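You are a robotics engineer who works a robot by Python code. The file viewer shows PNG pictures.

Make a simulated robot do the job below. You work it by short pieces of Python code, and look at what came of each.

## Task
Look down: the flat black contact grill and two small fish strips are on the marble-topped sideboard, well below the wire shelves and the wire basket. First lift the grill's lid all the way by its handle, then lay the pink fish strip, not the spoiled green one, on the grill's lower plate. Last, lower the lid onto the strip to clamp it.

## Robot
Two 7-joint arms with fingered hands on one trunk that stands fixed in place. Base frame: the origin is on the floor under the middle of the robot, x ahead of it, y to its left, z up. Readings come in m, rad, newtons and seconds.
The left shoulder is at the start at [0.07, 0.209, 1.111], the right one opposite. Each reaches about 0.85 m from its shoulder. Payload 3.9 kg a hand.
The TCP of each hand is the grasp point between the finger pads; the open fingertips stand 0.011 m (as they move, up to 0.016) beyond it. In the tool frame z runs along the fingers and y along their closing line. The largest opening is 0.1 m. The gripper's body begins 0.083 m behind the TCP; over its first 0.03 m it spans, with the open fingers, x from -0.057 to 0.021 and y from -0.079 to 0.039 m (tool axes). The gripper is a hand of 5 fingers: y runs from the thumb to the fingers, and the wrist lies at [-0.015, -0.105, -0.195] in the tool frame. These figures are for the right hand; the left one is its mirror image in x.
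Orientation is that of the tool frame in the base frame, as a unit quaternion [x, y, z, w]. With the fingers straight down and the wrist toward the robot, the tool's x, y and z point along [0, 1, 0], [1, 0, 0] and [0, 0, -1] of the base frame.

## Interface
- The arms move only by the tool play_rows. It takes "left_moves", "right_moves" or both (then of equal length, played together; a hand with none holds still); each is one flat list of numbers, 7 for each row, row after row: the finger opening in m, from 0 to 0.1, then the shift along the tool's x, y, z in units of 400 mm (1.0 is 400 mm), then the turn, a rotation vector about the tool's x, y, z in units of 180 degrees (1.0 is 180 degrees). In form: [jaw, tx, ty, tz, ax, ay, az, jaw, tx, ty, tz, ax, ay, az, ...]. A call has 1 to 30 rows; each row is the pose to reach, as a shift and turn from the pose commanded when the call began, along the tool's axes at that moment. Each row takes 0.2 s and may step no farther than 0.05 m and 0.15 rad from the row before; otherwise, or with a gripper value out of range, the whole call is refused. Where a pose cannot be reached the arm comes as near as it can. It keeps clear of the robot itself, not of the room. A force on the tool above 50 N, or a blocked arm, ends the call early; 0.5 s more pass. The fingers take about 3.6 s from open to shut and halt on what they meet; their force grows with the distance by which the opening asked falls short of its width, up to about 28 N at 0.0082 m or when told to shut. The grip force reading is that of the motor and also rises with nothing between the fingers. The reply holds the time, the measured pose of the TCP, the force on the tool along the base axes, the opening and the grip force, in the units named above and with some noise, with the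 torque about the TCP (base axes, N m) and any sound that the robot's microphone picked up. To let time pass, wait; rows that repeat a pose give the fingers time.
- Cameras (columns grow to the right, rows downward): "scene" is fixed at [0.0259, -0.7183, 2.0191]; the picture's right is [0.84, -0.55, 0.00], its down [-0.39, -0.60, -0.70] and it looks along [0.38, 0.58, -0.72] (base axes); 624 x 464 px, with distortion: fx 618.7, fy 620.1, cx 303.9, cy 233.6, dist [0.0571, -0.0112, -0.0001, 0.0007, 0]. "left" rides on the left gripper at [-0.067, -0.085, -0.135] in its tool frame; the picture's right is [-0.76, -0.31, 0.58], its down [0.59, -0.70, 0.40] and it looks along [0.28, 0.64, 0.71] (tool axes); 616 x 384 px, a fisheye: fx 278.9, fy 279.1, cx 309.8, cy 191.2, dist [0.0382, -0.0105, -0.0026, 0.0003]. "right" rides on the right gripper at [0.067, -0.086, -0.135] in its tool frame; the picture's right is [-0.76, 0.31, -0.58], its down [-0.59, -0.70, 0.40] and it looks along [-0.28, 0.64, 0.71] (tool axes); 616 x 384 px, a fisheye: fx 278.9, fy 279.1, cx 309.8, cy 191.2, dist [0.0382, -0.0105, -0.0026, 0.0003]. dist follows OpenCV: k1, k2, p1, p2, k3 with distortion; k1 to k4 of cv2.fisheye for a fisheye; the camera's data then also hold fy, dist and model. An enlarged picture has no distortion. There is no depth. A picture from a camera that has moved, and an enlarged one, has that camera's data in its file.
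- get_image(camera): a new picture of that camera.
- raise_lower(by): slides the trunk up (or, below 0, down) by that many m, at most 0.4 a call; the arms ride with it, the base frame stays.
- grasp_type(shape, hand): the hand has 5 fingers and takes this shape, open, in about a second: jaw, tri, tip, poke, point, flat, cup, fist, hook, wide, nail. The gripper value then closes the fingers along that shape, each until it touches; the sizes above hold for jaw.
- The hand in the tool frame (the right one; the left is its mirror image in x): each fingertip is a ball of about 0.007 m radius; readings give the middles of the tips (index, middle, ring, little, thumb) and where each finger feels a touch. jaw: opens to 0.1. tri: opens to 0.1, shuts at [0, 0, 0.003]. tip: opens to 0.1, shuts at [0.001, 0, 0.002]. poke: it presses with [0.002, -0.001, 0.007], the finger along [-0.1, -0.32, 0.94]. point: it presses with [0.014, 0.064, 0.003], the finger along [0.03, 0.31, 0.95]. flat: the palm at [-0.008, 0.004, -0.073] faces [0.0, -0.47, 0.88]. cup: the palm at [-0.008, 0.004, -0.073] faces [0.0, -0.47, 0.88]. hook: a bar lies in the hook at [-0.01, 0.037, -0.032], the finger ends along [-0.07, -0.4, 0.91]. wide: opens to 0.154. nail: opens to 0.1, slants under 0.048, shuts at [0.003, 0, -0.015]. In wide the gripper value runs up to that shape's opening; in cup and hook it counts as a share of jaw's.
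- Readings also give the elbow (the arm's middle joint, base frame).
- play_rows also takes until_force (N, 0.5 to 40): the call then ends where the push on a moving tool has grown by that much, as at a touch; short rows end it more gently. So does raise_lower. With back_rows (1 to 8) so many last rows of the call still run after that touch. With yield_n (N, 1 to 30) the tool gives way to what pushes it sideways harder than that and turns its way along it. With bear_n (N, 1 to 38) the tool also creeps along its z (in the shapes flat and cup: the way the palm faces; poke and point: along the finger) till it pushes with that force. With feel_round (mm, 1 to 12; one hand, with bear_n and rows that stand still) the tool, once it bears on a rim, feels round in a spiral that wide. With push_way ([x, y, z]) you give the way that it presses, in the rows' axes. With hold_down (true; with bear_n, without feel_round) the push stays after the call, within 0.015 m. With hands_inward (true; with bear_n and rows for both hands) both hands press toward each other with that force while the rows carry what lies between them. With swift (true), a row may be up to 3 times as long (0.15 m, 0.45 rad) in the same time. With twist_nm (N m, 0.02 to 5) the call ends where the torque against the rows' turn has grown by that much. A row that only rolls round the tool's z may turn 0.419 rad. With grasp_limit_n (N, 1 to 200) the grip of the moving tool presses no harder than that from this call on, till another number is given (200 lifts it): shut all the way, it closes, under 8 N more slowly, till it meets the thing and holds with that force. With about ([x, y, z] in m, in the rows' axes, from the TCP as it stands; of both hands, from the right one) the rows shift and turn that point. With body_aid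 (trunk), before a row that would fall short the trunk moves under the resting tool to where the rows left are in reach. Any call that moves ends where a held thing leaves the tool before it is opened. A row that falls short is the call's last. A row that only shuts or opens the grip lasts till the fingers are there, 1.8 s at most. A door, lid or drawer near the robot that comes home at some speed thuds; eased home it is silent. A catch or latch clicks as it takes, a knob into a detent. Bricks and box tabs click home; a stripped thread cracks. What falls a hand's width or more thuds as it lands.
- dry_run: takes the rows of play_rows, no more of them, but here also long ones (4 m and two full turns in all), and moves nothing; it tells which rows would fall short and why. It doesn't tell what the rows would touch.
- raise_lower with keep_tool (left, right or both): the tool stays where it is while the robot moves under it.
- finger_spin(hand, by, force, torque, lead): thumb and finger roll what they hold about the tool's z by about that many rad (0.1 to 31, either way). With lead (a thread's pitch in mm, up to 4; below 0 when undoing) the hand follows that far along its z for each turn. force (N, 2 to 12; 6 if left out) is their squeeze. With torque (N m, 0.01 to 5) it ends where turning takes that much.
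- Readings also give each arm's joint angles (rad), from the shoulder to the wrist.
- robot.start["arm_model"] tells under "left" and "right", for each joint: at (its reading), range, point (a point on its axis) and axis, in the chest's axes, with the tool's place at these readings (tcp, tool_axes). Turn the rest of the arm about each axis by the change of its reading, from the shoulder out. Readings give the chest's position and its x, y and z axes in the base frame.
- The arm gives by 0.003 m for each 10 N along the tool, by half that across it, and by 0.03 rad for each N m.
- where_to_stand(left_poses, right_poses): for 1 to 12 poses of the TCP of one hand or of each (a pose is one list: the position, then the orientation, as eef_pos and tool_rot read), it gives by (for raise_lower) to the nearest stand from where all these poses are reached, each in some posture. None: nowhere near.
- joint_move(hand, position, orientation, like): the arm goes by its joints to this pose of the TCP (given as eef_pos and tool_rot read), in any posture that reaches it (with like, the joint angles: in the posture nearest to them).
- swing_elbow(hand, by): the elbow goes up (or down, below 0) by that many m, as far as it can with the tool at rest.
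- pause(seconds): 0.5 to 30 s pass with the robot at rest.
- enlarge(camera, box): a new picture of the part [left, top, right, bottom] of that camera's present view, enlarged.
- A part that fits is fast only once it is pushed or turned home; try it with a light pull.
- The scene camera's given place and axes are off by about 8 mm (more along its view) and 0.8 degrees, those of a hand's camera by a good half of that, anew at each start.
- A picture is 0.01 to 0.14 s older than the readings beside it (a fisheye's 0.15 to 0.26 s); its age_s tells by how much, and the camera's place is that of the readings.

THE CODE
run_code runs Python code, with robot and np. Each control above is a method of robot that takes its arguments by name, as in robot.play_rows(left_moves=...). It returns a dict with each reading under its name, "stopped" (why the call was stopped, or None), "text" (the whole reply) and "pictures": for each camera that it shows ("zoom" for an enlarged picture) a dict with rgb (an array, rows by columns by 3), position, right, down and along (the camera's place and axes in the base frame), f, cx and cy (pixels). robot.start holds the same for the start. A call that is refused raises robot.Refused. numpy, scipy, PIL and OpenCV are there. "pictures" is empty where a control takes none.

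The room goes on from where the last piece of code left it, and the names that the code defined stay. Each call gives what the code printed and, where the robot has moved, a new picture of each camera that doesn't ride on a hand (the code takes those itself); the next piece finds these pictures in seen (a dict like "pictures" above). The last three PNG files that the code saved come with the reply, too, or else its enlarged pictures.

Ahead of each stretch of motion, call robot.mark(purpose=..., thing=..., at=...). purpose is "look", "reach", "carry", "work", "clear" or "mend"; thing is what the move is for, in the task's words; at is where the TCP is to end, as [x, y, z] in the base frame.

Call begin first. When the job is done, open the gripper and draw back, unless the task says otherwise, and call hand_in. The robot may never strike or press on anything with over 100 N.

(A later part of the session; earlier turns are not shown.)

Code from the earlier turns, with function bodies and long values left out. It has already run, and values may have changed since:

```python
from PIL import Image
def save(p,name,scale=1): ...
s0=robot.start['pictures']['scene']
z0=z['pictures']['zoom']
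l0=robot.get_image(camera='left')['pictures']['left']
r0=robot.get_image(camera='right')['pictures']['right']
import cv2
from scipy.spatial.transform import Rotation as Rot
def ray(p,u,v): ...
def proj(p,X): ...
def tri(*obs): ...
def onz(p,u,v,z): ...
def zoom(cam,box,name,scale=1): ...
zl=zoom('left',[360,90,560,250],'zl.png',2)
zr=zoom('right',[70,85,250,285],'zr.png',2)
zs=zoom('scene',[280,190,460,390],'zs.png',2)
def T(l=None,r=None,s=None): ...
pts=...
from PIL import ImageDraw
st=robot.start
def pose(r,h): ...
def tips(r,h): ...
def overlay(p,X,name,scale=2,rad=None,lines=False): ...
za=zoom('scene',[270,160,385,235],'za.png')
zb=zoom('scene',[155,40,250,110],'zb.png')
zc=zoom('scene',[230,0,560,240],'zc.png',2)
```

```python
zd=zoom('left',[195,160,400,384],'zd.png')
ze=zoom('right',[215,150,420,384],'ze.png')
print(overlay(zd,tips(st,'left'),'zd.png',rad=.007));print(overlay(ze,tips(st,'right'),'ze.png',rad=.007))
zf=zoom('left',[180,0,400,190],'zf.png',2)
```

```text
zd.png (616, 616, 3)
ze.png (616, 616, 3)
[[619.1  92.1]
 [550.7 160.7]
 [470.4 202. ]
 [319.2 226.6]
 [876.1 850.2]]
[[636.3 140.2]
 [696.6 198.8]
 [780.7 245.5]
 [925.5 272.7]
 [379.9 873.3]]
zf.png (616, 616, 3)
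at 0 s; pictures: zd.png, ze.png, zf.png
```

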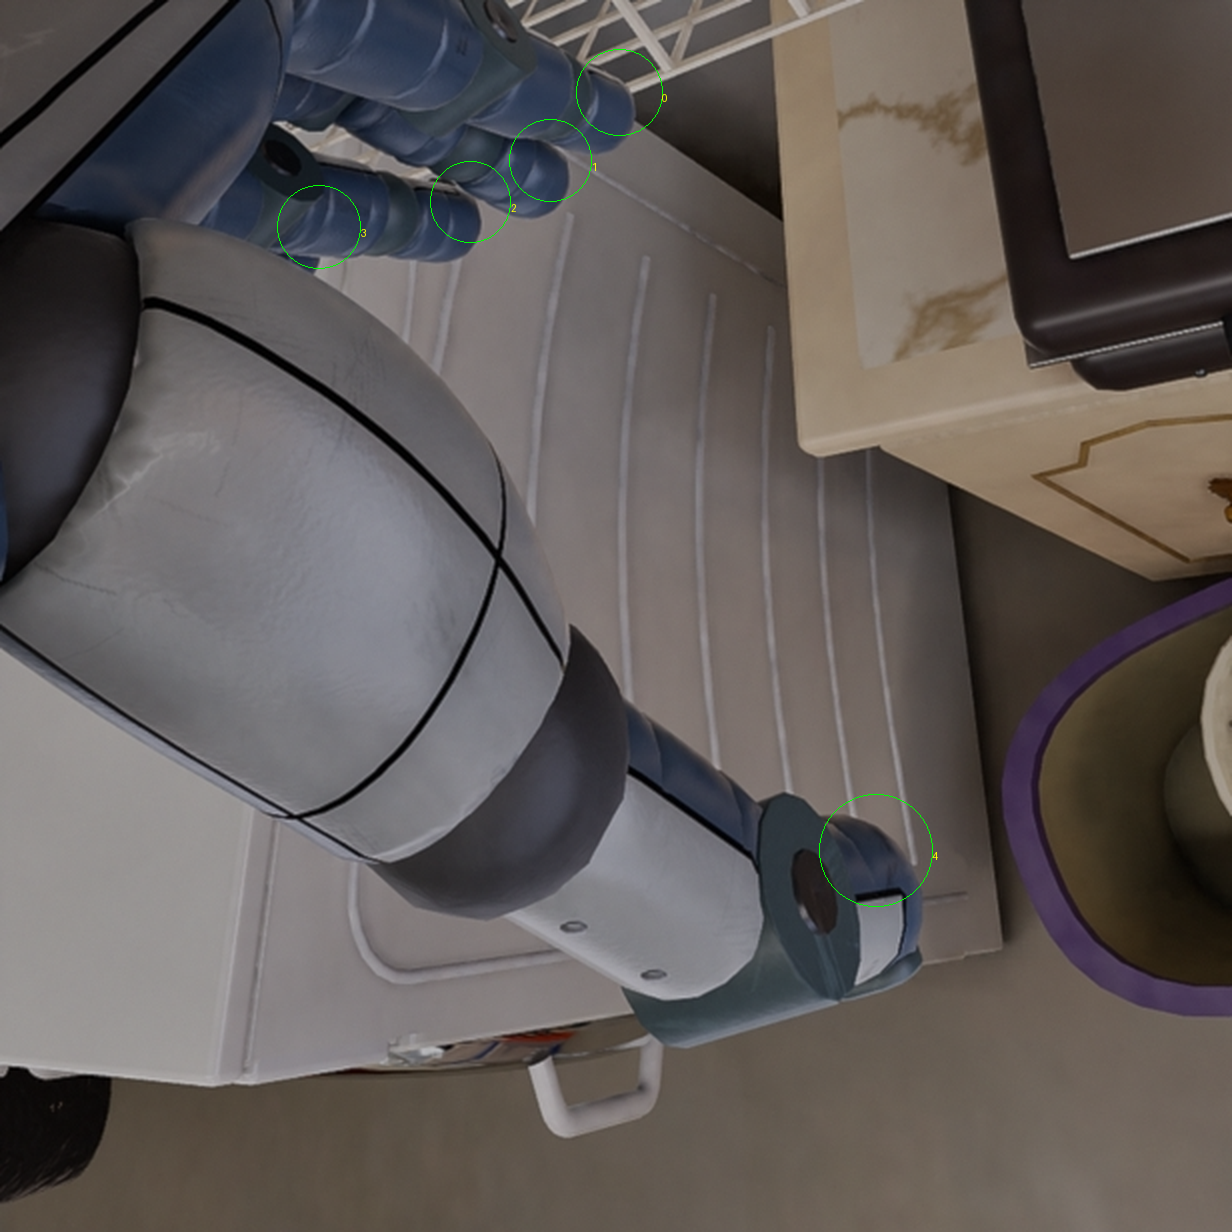

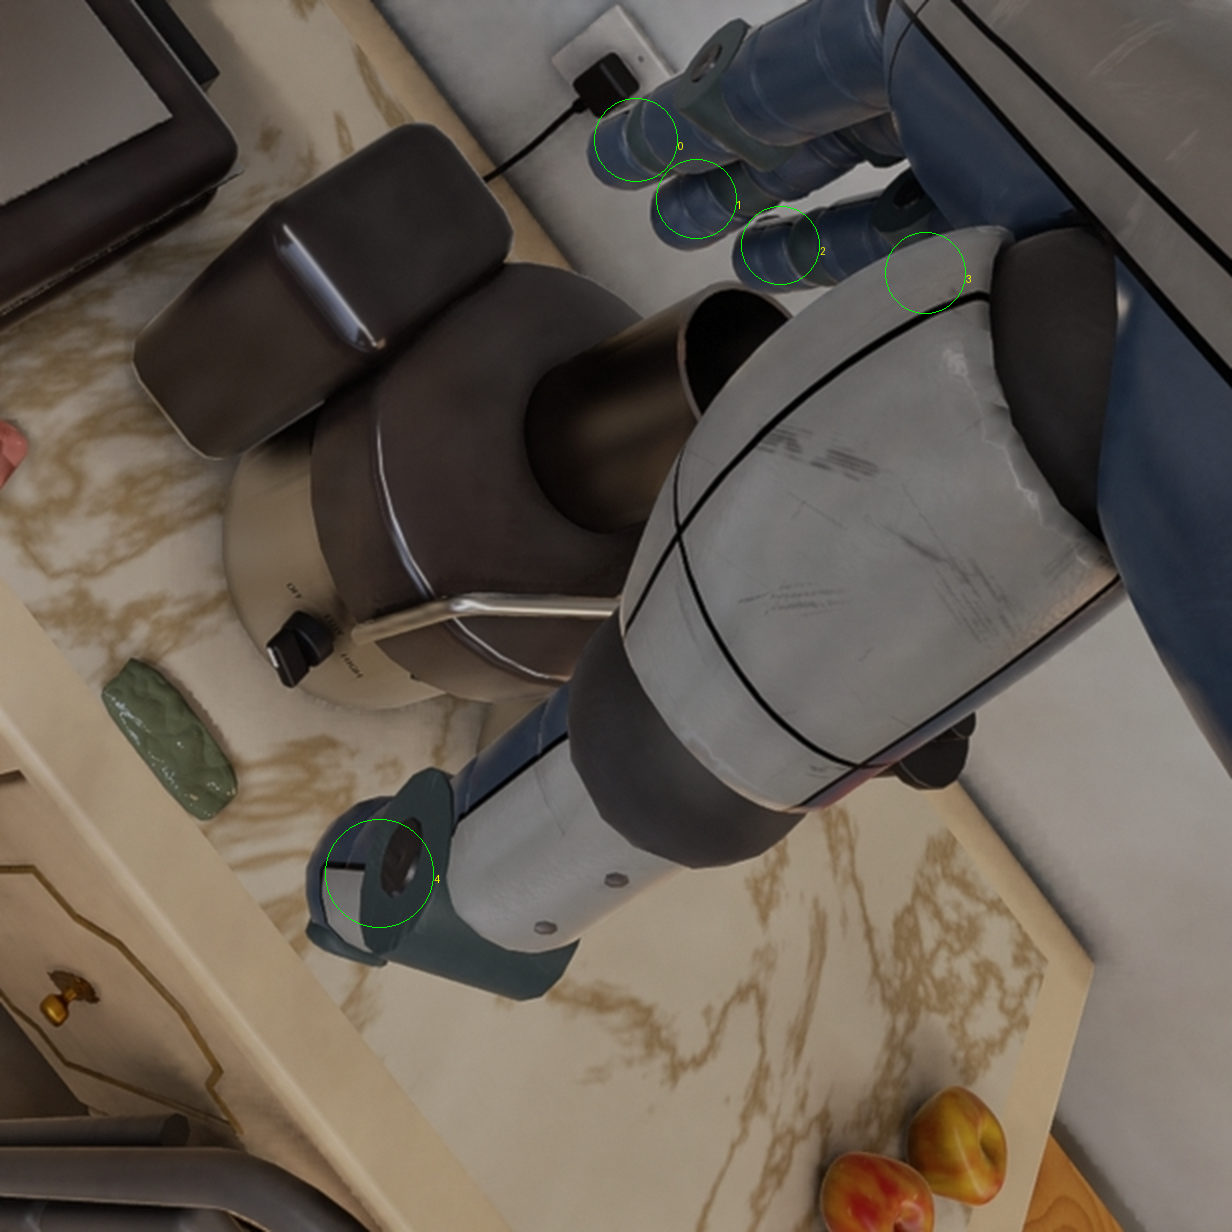

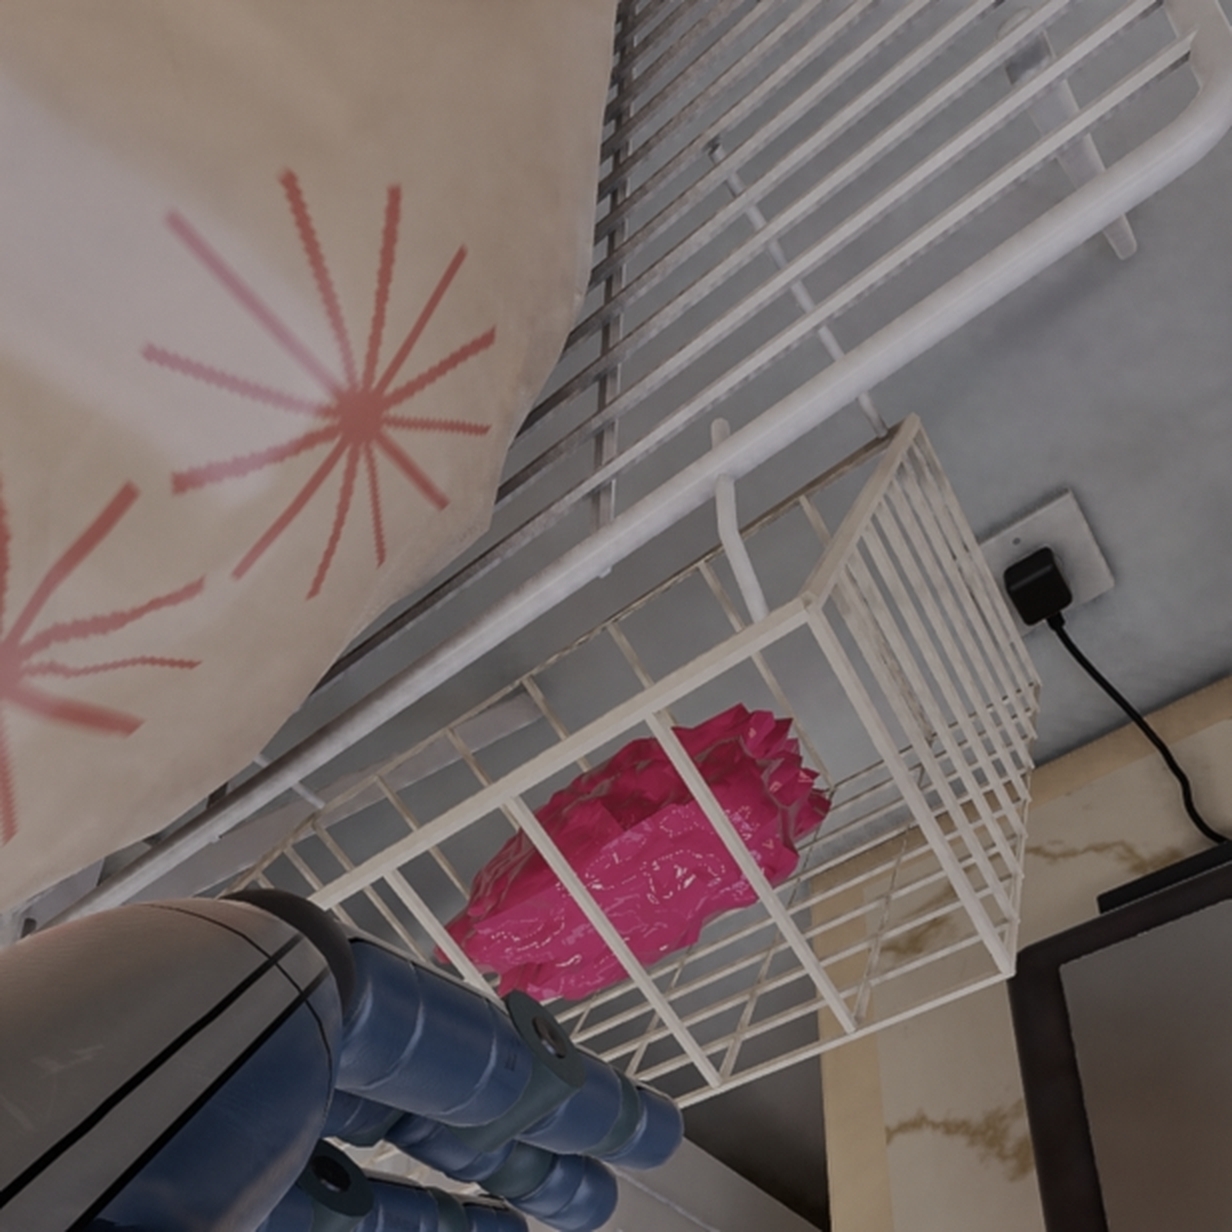

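```python
from scipy.optimize import least_squares
def tag(p,cam,r):
    p['cam']=cam; p['Rt']=Rot.identity() if cam=='scene' else pose(r,cam)[1]; return p
for p in (s0,z0,zs,za,zb,zc): tag(p,'scene',st)
for p in (l0,zl,zd,zf): tag(p,'left',st)
for p in (r0,zr,ze): tag(p,'right',st)
OBS={}  # name -> list of (cam,Rt,o,d,sigma)
def add(name,p,uv,sc=2,sig=0.0012):
    o,d=ray(p,(uv[0]+.5)/sc-.5,(uv[1]+.5)/sc-.5); OBS.setdefault(name,[]).append((p['cam'],p['Rt'].as_matrix(),o,d,sig))
for k,v in pts.items():
    sg=0.0008 if k.split()[0] in('plate','rim','hinge') else 0.003
    for p,q in zip((zl,zr,zs),v): add(k,p,q,sig=sg)
KNOWN={}
tr,tl=tips(st,'right'),tips(st,'left')
for i,uv in enumerate([(858,318),(947,409),(1020,455),(1078,415),(185,678)]): add(f'tr{i}',za,uv,sig=.002);KNOWN[f'tr{i}']=tr[i]
for i,uv in [(0,(1063,516)),(1,(1015,480)),(4,(300,768))]: add(f'tl{i}',zb,uv,sig=.002)
for i in range(5): KNOWN[f'tl{i}']=tl[i]
for i,uv in [(0,(592,111)),(1,(529,178)),(2,(441,223)),(4,(862,885))]: add(f'tl{i}',zd,uv,sig=.007)
for i,uv in [(0,(629,149)),(1,(690,210)),(2,(772,254)),(4,(366,866))]: add(f'tr{i}',ze,uv,sig=.007)
add('marbleFL',zr,(231,181),sig=.002);add('marbleFL',zs,(337,80),sig=.002);add('marbleFL',zd,(864,369),sig=.003)
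add('marbleBL',zr,(955,80),sig=.002);add('marbleBL',zc,(852,707),sig=.002)
add('topBL',zr,(960,26),sig=.002);add('topBL',zc,(880,660),sig=.002)
add('topFL',zr,(56,116),sig=.003);add('topFL',zd,(805,448),sig=.003)
add('flower',zf,(360,415),sig=.002);add('flower',zc,(301,137),sig=.002)
add('bask topFR',zf,(812,605),sig=.003);add('bask topFR',zc,(283,333),sig=.003)
add('bask topBR',zf,(914,420),sig=.003);add('bask topBR',zc,(632,427),sig=.003);add('bask topBR',r0,(456,35),sig=.004)
add('bask botBR',zf,(1038,687),sig=.003);add('bask botBR',zc,(548,570),sig=.003);add('bask botBR',r0,(381,119),sig=.004)
add('bask botFR',zf,(1010,972),sig=.003);add('bask botFR',r0,(188,82),sig=.004)
add('knob2',zl,(790,994),sig=.002);add('knob2',zr,(654,1107),sig=.002)
add('cordtop',zl,(80,264),sig=.002);add('cordtop',zc,(1044,792),sig=.002);add('cordtop',zr,(1228,203),sig=.003)
add('door1',zl,(590,951),sig=.0015);add('door1',zr,(598,916),sig=.0015);add('door1',zs,(411,803),sig=.0015)
CAL={c:np.zeros(6) for c in('scene','left','right')}
def corr(cam,Rt,o,d,cal=None):
    c=(cal or CAL)[cam]; return o+Rt@c[:3], Rt@Rot.from_rotvec(c[3:]).as_matrix()@Rt.T@d
def tri_r(rs):
    A=np.zeros((3,3));b=np.zeros(3)
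    for o,d in rs:
        M=np.eye(3)-np.outer(d,d);A+=M;b+=M@o
    return np.linalg.solve(A,b)
LEVEL=[['plate FL','plate FR','plate BR','plate BL'],['rim FL','rim FR'],['hinge BL','hinge BR'],['marbleFL','marbleBL']]
def BA():
    names=[n for n in OBS if n not in KNOWN]
    x0=np.concatenate([CAL[c] for c in CAL]+[tri_r([corr(*o[:4]) for o in OBS[n]]) for n in names])
    def un(x):
        cal={c:x[6*i:6*i+6] for i,c in enumerate(CAL)}
        P={n:x[18+3*i:21+3*i] for i,n in enumerate(names)};P.update(KNOWN);return cal,P
    def f(x,rep=False):
        cal,P=un(x);r=[]
        Rm={c:Rot.from_rotvec(cal[c][3:]).as_matrix() for c in cal}
        for n in OBS:
            e=[]
            for cam,Rt,o,d,s in OBS[n]:
                o2=o+Rt@cal[cam][:3];d2=Rt@(Rm[cam]@(Rt.T@d))
                v=P[n]-o2;v=v/np.linalg.norm(v);r.append((v-d2)/s);e.append(round(1000*np.linalg.norm(v-d2),1))
            if rep: print(n,P[n].round(4),[float(q) for q in e])
        for c in cal:
            k=1 if c=='scene' else .6
            r.append(cal[c][:3]/(.008*k));r.append(cal[c][3:]/np.radians(.8*k))
        for g in LEVEL:
            if g[0]=='plate FL': r.append(np.array([P[g[0]][2]-P[g[1]][2],P[g[2]][2]-P[g[3]][2]])/.0005)
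            else: r.append(np.array([P[n][2]-P[g[0]][2] for n in g[1:]])/.0005)
        return np.concatenate(r)
    s=least_squares(f,x0,x_scale=.01)
    cal,P=un(s.x);f(s.x,True);CAL.update(cal)
    C=np.linalg.inv(s.jac.T@s.jac);i=names.index('plate FR');print('sd',np.sqrt(np.diag(C))[18+3*i:21+3*i])
    for c in CAL: print(c,(CAL[c][:3]*1000).round(1),np.degrees(CAL[c][3:]).round(2))
    return P
P=BA()
```

```text
plate FL [0.6168 0.1854 0.9334] [0.5, 0.4, 0.2]
plate FR [ 0.5314 -0.0381  0.9333] [0.3, 0.1, 0.4]
plate BR [ 0.7166 -0.1089  0.9327] [0.9, 0.9, 0.2]
plate BL [0.8032 0.115  0.9327] [0.4, 0.3, 0.2]
rim FL [0.596  0.24   0.8976] [0.3, 0.3, 0.1]
rim FR [ 0.4795 -0.0629  0.8975] [0.8, 0.7, 0.2]
hinge BL [0.8623 0.0702 0.894 ] [0.8, 0.5, 0.5]
hinge BR [ 0.7911 -0.1155  0.8942] [0.7, 0.4, 0.4]
handle rootL [0.5575 0.1402 0.903 ] [1.0, 1.3, 1.0]
handle rootR [0.5167 0.0366 0.9039] [1.9, 1.9, 0.8]
handle corL [0.5295 0.1459 0.9056] [0.8, 0.7, 0.4]
handle corR [0.4914 0.0497 0.9079] [1.1, 1.5, 0.7]
red tip [0.4802 0.0128 0.8217] [0.1, 0.1, 0.3]
strip near [ 0.4701 -0.1341  0.8002] [1.1, 0.9, 1.1]
strip far [ 0.565  -0.1455  0.8056] [1.8, 2.2, 1.2]
strip mid [ 0.5149 -0.1396  0.8045] [0.5, 0.8, 0.8]
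knob1 [0.5999 0.2389 0.4537] [0.2, 0.5, 0.5]
tr0 [ 0.45   -0.1708  1.4013] [1.7, 2.6]
tr1 [ 0.4521 -0.1876  1.3974] [0.6, 4.5]
tr2 [ 0.452  -0.2044  1.4015] [0.6, 2.8]
tr3 [ 0.4472 -0.2193  1.4222] [1.2]
tr4 [ 0.3364 -0.1767  1.3977] [0.8, 6.8]
tl0 [0.4434 0.1841 1.3961] [0.3, 4.5]
tl1 [0.4451 0.2025 1.3921] [0.3, 1.1]
tl4 [0.3301 0.1907 1.3926] [0.1, 8.4]
tl2 [0.4458 0.2179 1.3958] [5.2]
marbleFL [0.7043 0.3556 0.7976] [0.6, 0.5, 1.3]
marbleBL [1.1171 0.1983 0.7976] [0.3, 0.5]
topBL [1.1732 0.2297 0.7953] [0.3, 0.5]
topFL [0.6838 0.4215 0.7901] [1.0, 0.9]
flower [0.587  0.1588 1.4539] [0.3, 1.1]
bask topFR [0.5475 0.1136 1.3807] [0.1, 0.4]
bask topBR [0.7204 0.049  1.2995] [0.7, 1.2, 1.8]
bask botBR [0.6847 0.0637 1.2089] [0.4, 1.0, 1.5]
bask botFR [0.5139 0.1283 1.2901] [0.2, 0.5]
knob2 [ 0.4723 -0.0931  0.4605] [0.2, 0.2]
cordtop [ 1.063  -0.0245  0.9198] [0.1, 2.3, 2.9]
door1 [0.5302 0.0031 0.5946] [0.5, 0.8, 0.5]
sd [0.00273963 0.00152618 0.00409231]
scene [-1.4 -9.   4.6] [-0.08  0.68  1.08]
left [-2.7  4.2  2.2] [ 0.43 -0.16  0.03]
right [ 0.2 -1.2 -2.8] [-0.37  0.14  0.08]
at 0 s; pictures: none, as the robot has not moved
```

```python
def fix(p):
    q=dict(p);c=CAL[p['cam']];Rt=p['Rt'].as_matrix();M=Rt@Rot.from_rotvec(c[3:]).as_matrix()@Rt.T
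    q['position']=np.array(p['position'])+Rt@c[:3]
    for k in('right','down','along'): q[k]=M@np.array(p[k])
    return q
cur=st
def Z(cam,box,name,scale=2): return tag(zoom(cam,box,name,scale),cam,cur)
zg=Z('scene',[280,235,360,345],'zg.png')
zh=Z('right',[85,150,145,235],'zh.png')
zi=Z('right',[150,0,400,130],'zi.png')
```

```text
zg.png (458, 624, 3)
zh.png (616, 616, 3)
zi.png (616, 616, 3)
at 0 s; pictures: zg.png, zh.png, zi.png
```

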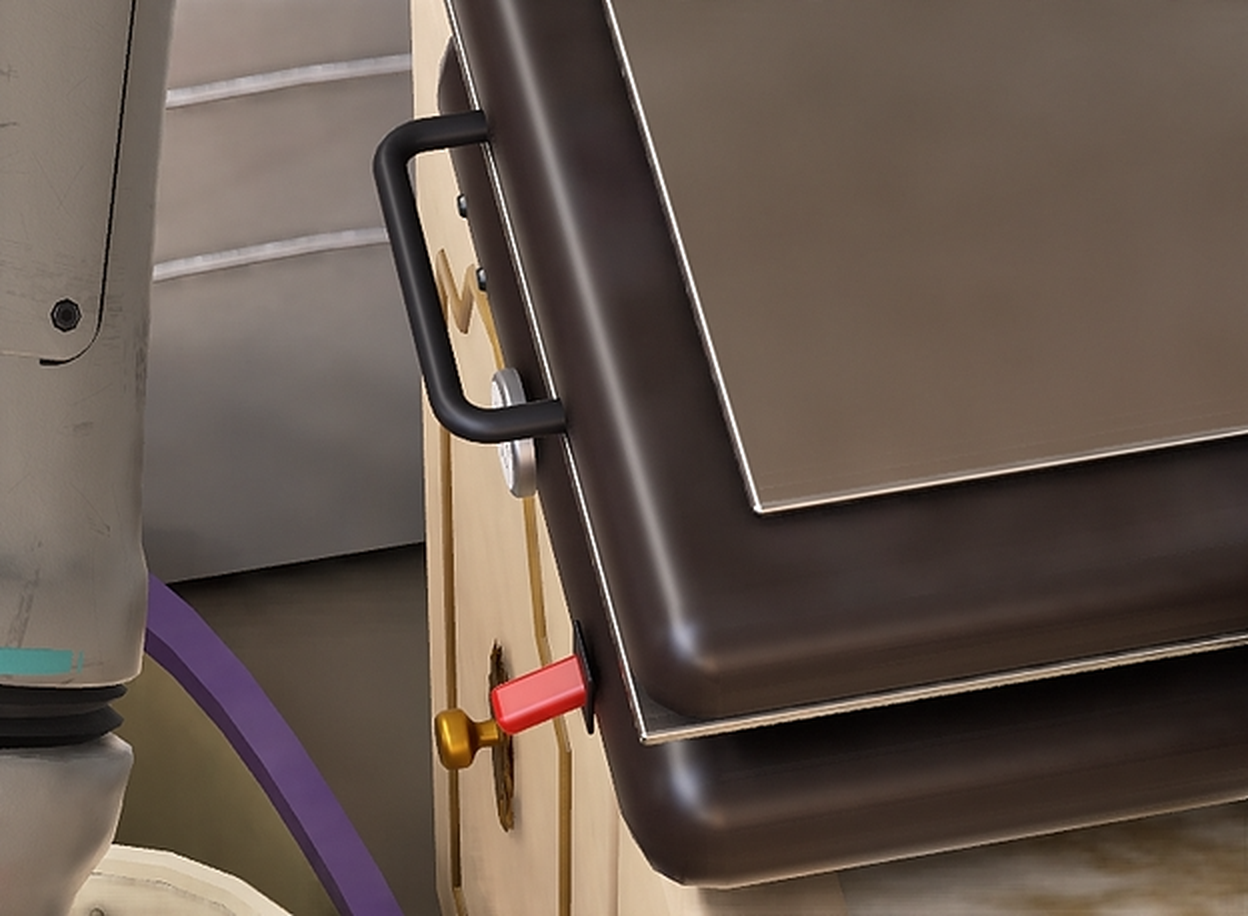

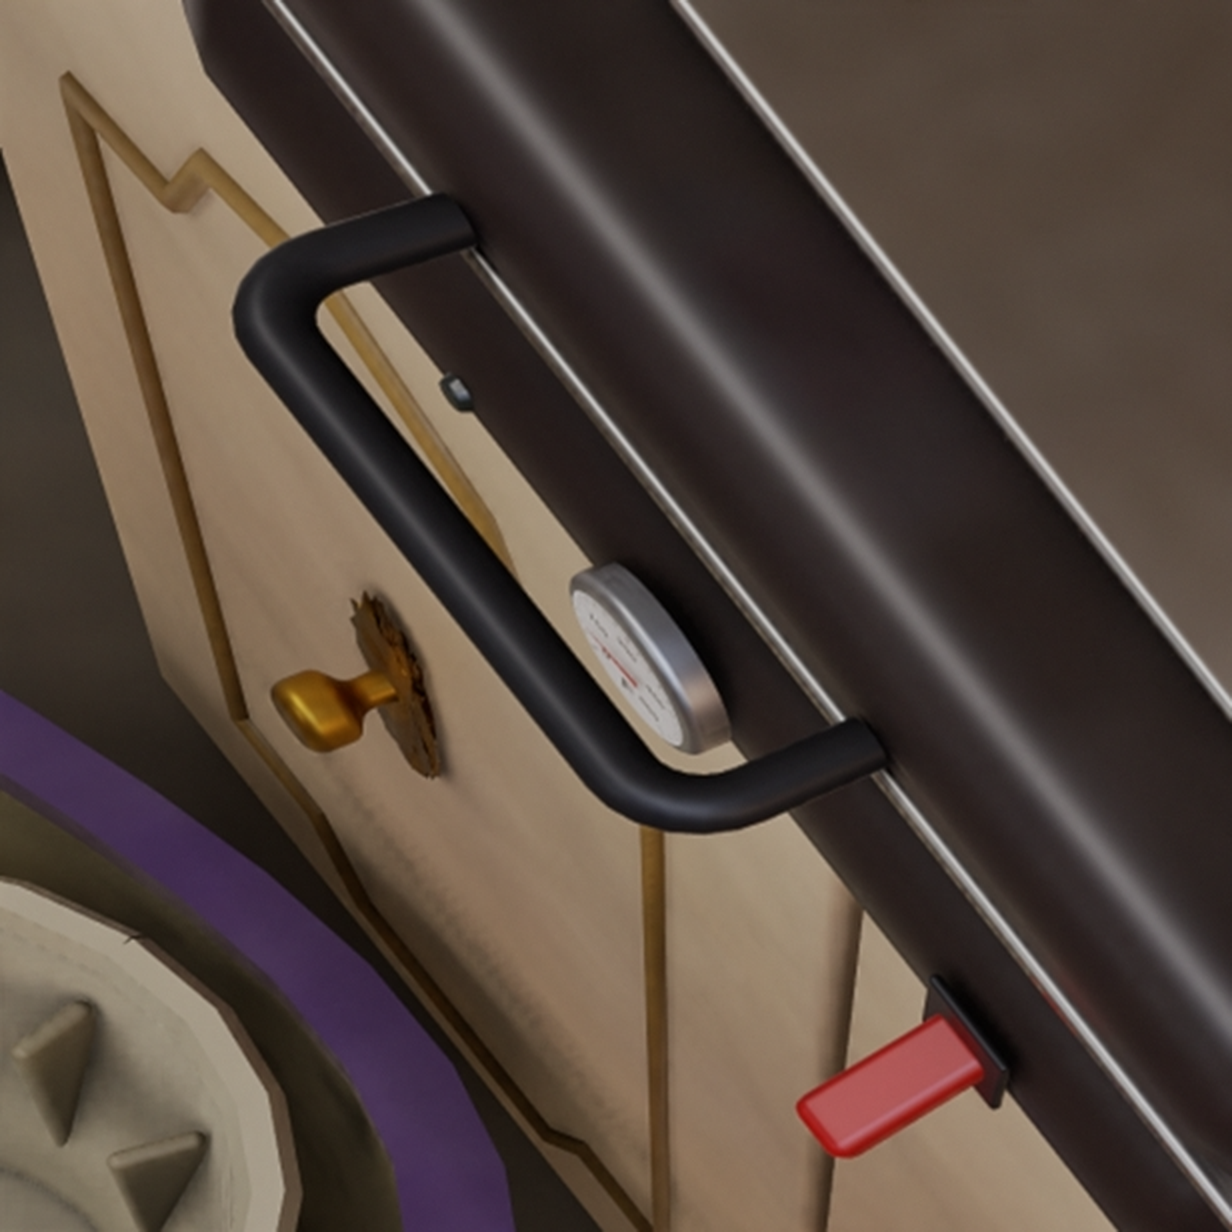

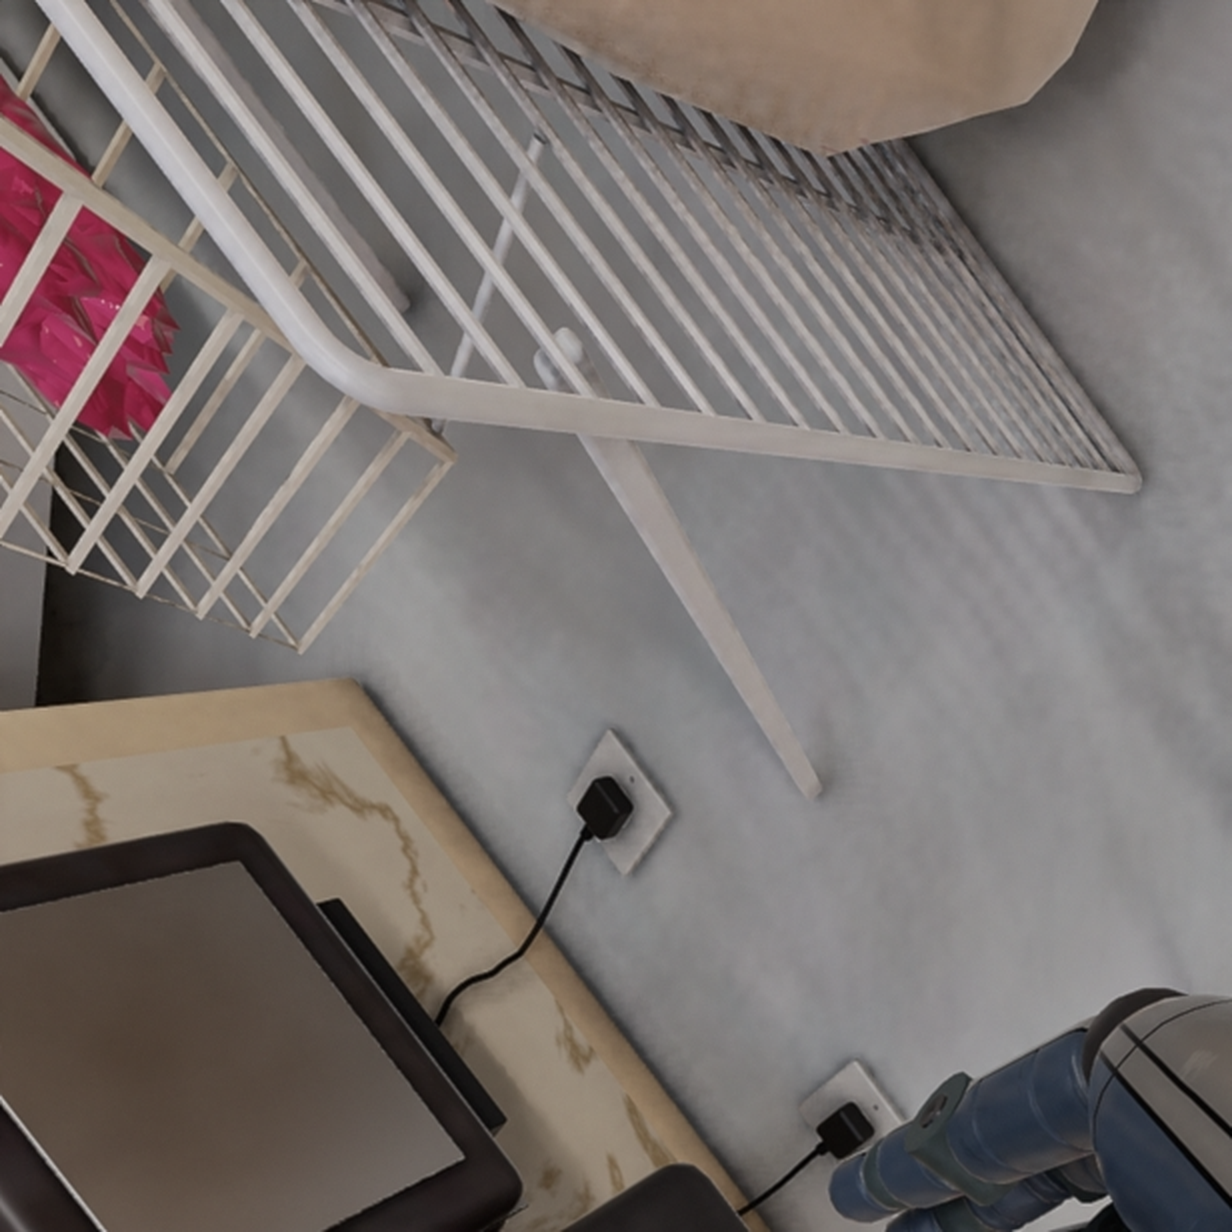

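```python
np.set_printoptions(precision=4,suppress=True,linewidth=160)
C=np.mean([P['plate '+k] for k in('FL','FR','BR','BL')],0);C[2]=0
V=(P['rim FL']-P['rim FR'])+(P['plate FL']-P['plate FR'])+(P['plate BL']-P['plate BR']);V[2]=0;V/=np.linalg.norm(V)
U=np.cross(V,[0,0,1]);G=np.array([U,V,[0,0,1]]).T
toG=lambda X:(np.asarray(X)-C)@G
toB=lambda g:np.asarray(g)@G.T+C
print(C,U,np.degrees(np.arctan2(U[1],U[0])))
for k in P:
    if not k.startswith('t') or k.startswith('top'): print(k,toG(P[k]))
def TT(*obs,sc=2):
    X,e=tri(*[(fix(p),(uv[0]+.5)/sc-.5,(uv[1]+.5)/sc-.5) for p,uv in obs]);return X,toG(X),e
def OZ(p,uv,z,sc=2):
    return onz(fix(p),(uv[0]+.5)/sc-.5,(uv[1]+.5)/sc-.5,z)
print('shelf corner',TT((zi,(365,385)),(zc,(412,410))))
print('brace top',TT((zi,(560,360)),(zc,(585,368))))
print('brace bottom',TT((zi,(812,795)),(zf,(1128,255))))
print('cont top FL',TT((zl,(742,258)),(ze,(286,232)),(zs,(868,480))))
print('cont top FR',TT((zl,(966,157)),(ze,(375,343)),(zs,(925,612))))
print('cont botFL',toG(OZ(zl,(715,528),.797)),toG(OZ(zr,(1048,832),.797)),toG(OZ(zs,(793,752),.797)),'FR',toG(OZ(zl,(905,475),.797)))
print('chute',TT((s0,(502*2,322*2)),(ze,(750,370))))
print('dial',TT((zh,(630,670)),(zg,(503,440))))
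print('green',TT((ze,(168,738)),(l0,(1159,322)),(s0,(382*2,441*2))))
print('edge',toG(OZ(zl,(1000,800),.795)),toG(OZ(zr,(850,1135),.795)),toG(OZ(zr,(130,222),.795)))
# handle model
hb=np.array([[-.139,.0556,.904],[-.160,.0556,.904],[-.171,.044,.904],[-.171,0,.904],[-.171,-.044,.904],[-.160,-.0556,.904],[-.139,-.0556,.904]])
overlay(fix(zg),toB(hb),'zg.png',rad=.0055);overlay(fix(zh),toB(hb),'zh.png',rad=.0055)
zj=Z('left',[410,195,500,250],'zj.png');overlay(fix(zj),toB(hb),'zj.png',rad=.0055)
```

```text
[0.667  0.0383 0.    ] [ 0.9333 -0.359   0.    ] -21.0411451493409
plate FL [-0.0996  0.1192  0.9334]
plate FR [-0.0992 -0.12    0.9333]
plate BR [ 0.0992 -0.1196  0.9327]
plate BL [0.0996 0.1204 0.9327]
rim FL [-0.1387  0.1627  0.8976]
rim FR [-0.1387 -0.1618  0.8975]
hinge BL [0.1709 0.0998 0.894 ]
hinge BR [ 0.1711 -0.099   0.8942]
handle rootL [-0.1388  0.0557  0.903 ]
handle rootR [-0.1397 -0.0556  0.9039]
handle corL [-0.1669  0.051   0.9056]
handle corR [-0.168  -0.0524  0.9079]
red tip [-0.1651 -0.0909  0.8217]
strip near [-0.1218 -0.2316  0.8002]
strip far [-0.0292 -0.2083  0.8056]
strip mid [-0.0781 -0.2207  0.8045]
knob1 [-0.1346  0.1631  0.4537]
marbleFL [-0.0791  0.3095  0.7976]
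marbleBL [0.3626 0.3109 0.7976]
topBL [0.4038 0.3604 0.7953]
topFL [-0.1219  0.3637  0.7901]
flower [-0.1179  0.0837  1.4539]
bask topFR [-0.1386  0.0273  1.3807]
bask topBR [0.046  0.0291 1.2995]
bask botBR [0.0074 0.03   1.2089]
bask botFR [-0.1752  0.029   1.2901]
knob2 [-0.1345 -0.1926  0.4605]
cordtop [0.3921 0.0835 0.9198]
door1 [-0.1151 -0.082   0.5946]
shelf corner (array([0.5475, 0.003 , 1.3994]), array([-0.0988, -0.0759,  1.3994]), [0.0013, 0.0013])
brace top (array([0.6462, 0.0019, 1.3871]), array([-0.0063, -0.0415,  1.3871]), [0.0008, 0.0008])
brace bottom (array([ 1.0388, -0.1456,  1.1072]), array([ 0.4131, -0.0382,  1.1072]), [0.0008, 0.0008])
cont top FL (array([ 0.6427, -0.185 ,  1.0196]), array([ 0.0575, -0.2172,  1.0196]), [0.0008, 0.0011, 0.0003])
cont top FR (array([ 0.6169, -0.2535,  1.0222]), array([ 0.058 , -0.2904,  1.0222]), [0.0016, 0.0013, 0.0012])
cont botFL [ 0.0608 -0.2109  0.797 ] [ 0.0567 -0.2114  0.797 ] [ 0.0495 -0.2128  0.797 ] FR [ 0.0562 -0.2947  0.797 ]
chute (array([ 0.6308, -0.3761,  1.1616]), array([ 0.115 , -0.3998,  1.1616]), [0.0013, 0.0013])
dial (array([0.5318, 0.091 , 0.8276]), array([-0.1451,  0.0006,  0.8276]), [0.0004, 0.0004])
green (array([ 0.4639, -0.3136,  0.7984]), array([-0.0632, -0.4014,  0.7984]), [0.0011, 0.0022, 0.0025])
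edge [-0.1314 -0.2572  0.795 ] [-0.1236 -0.2839  0.795 ] [-0.1251  0.2959  0.795 ]
zj.png (616, 616, 3)
at 0 s; pictures: zg.png, zh.png, zj.png
```

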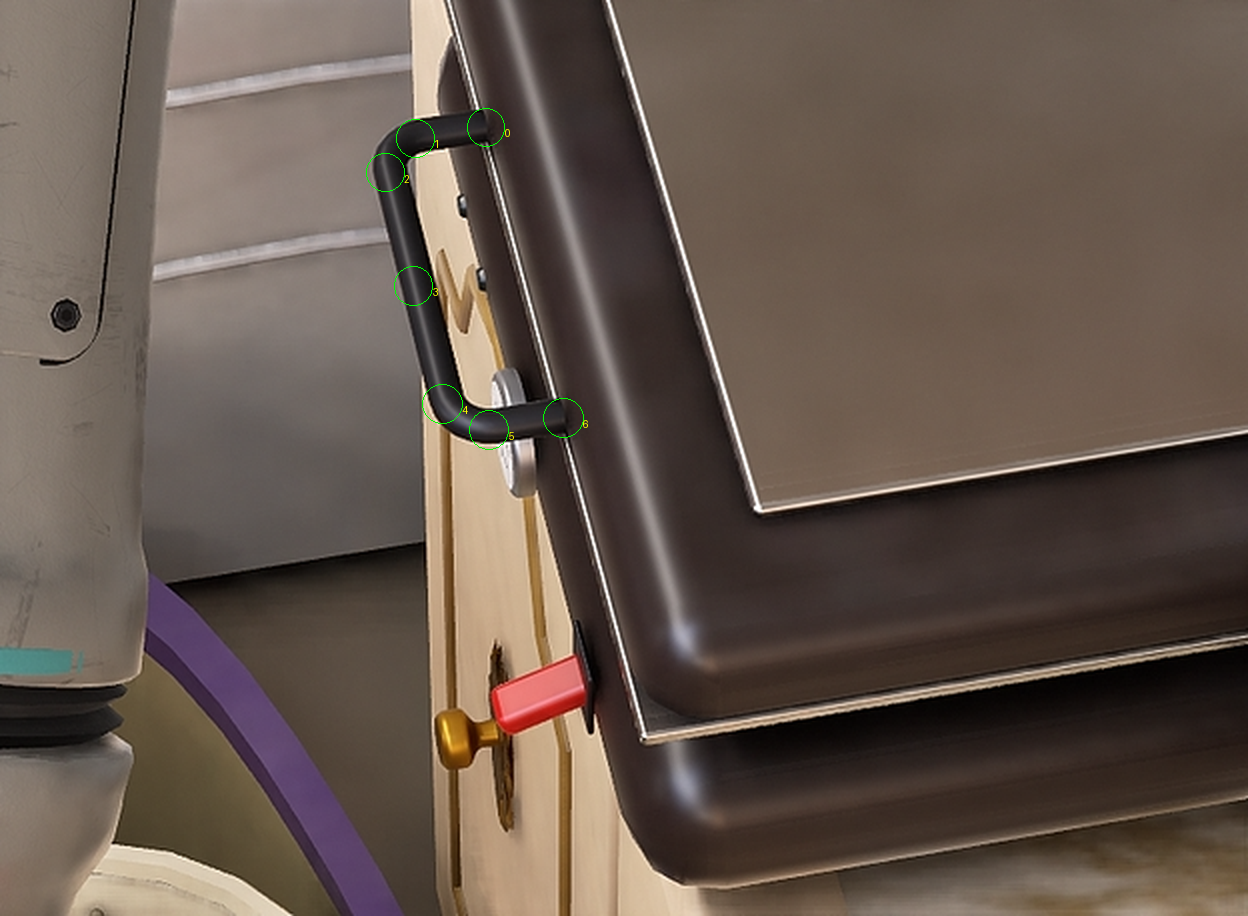

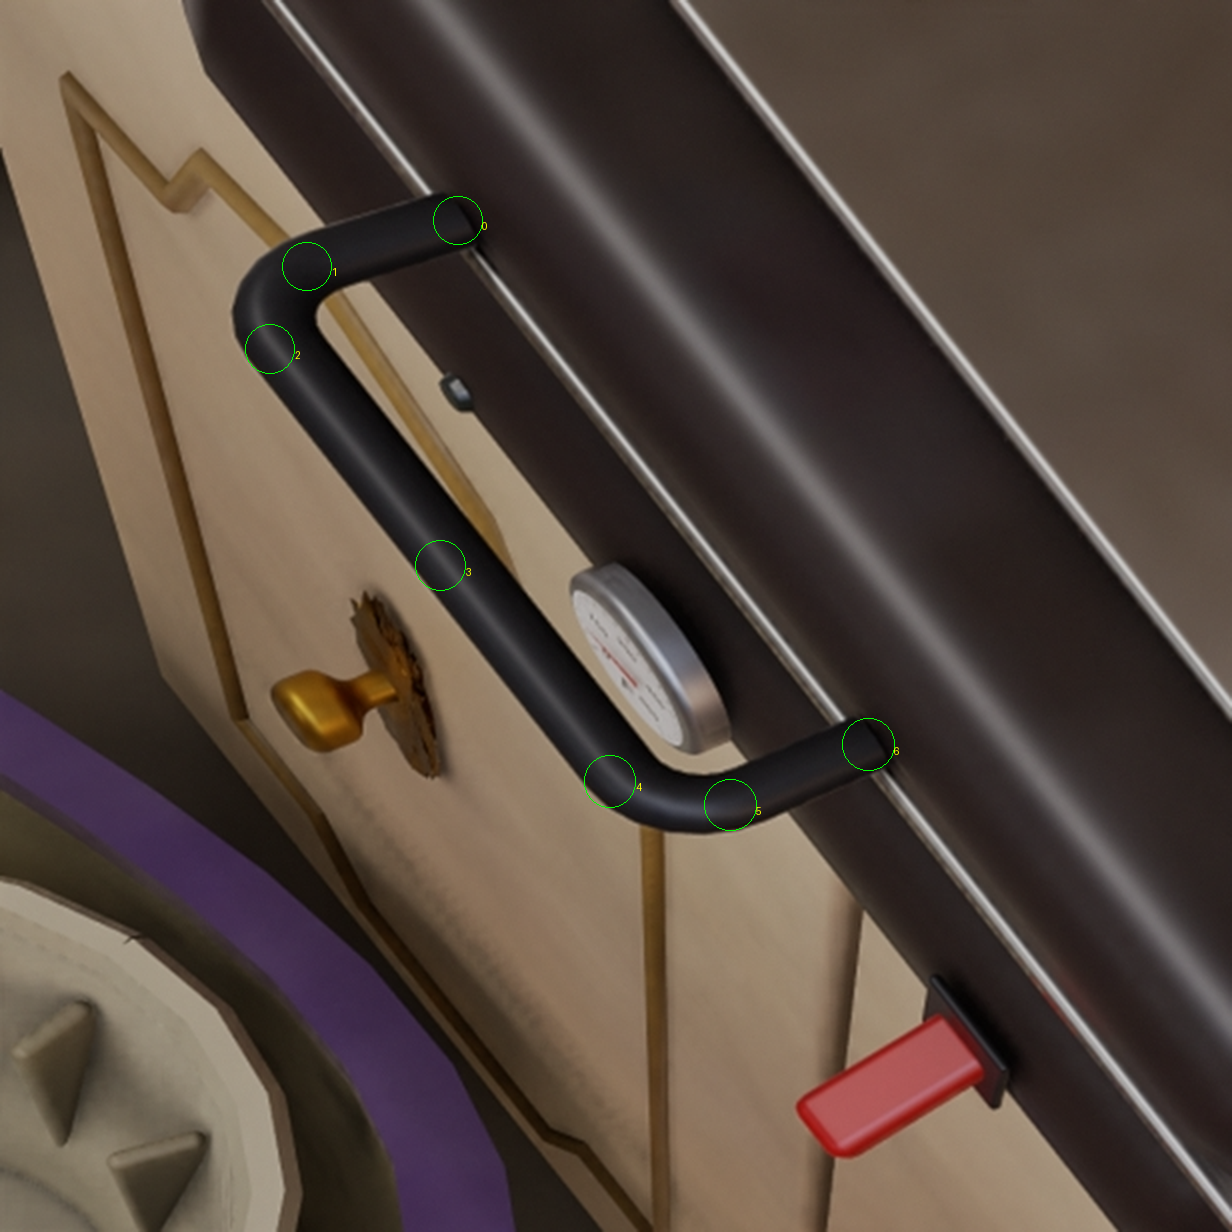

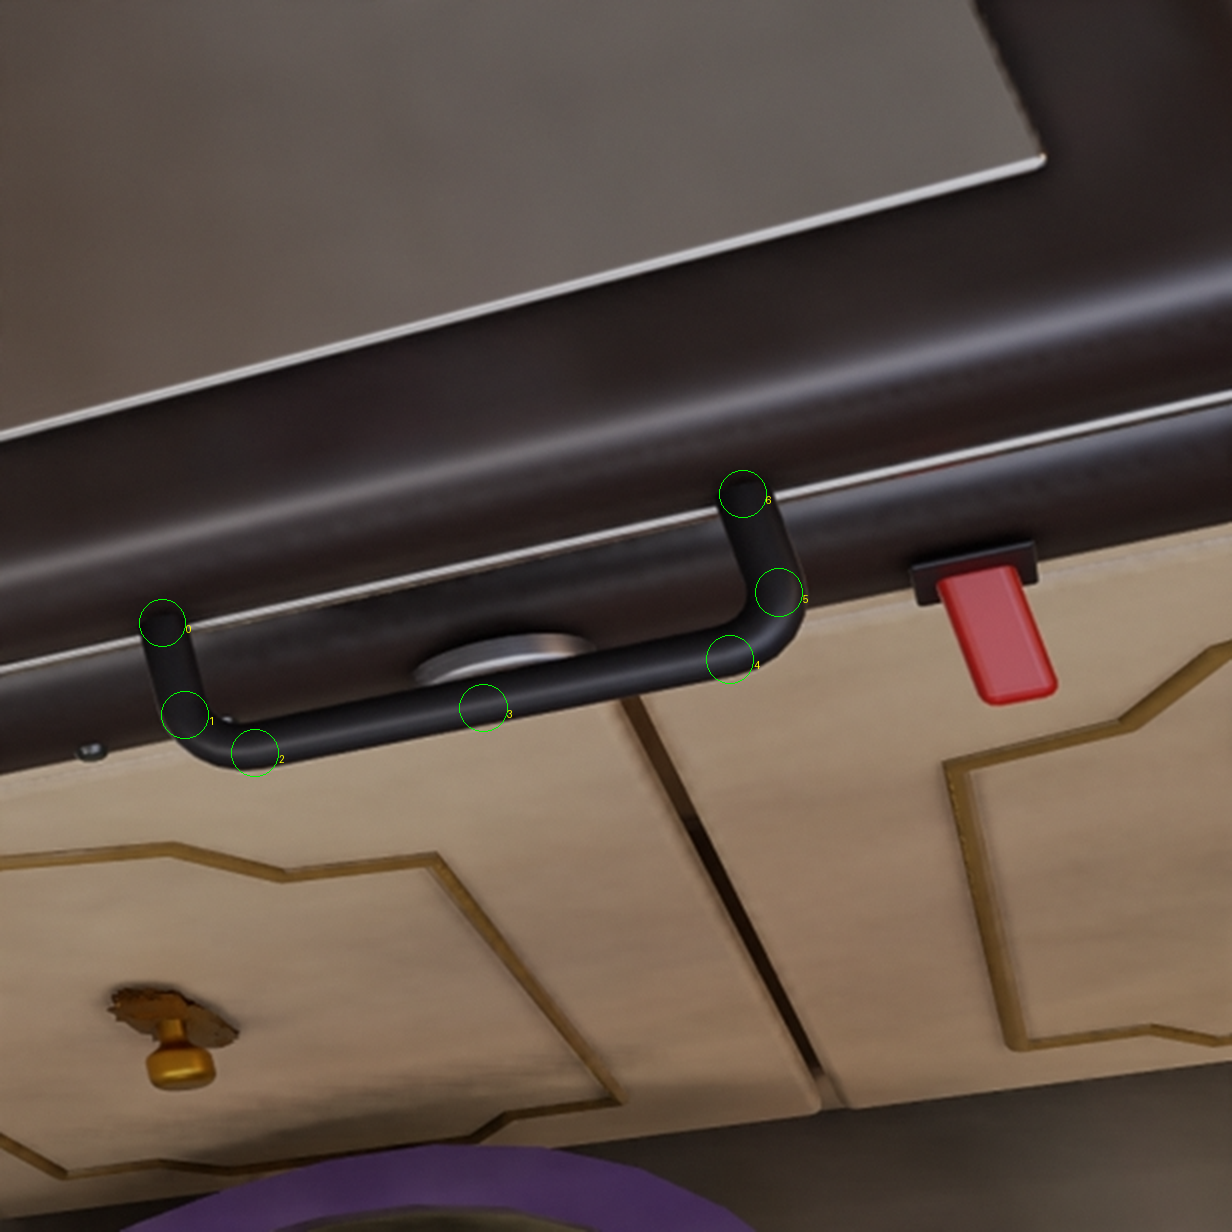

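```python
zk=Z('scene',[375,85,530,200],'zk.png')
zm=Z('left',[350,0,420,60],'zm.png')
br=np.array([np.array([-0.0063,-0.0415,1.3871])*(1-t)+t*np.array([0.4131,-0.0382,1.1072]) for t in np.linspace(0,1,8)])
overlay(fix(zk),toB(br),'zk.png',rad=.007);overlay(fix(zi),toB(br),'zi.png',rad=.007);overlay(fix(zf),toB(br),'zf.png',rad=.007)
```

```text
zk.png (458, 624, 3)
zm.png (616, 616, 3)
at 0 s; pictures: zk.png, zi.png, zf.png
```

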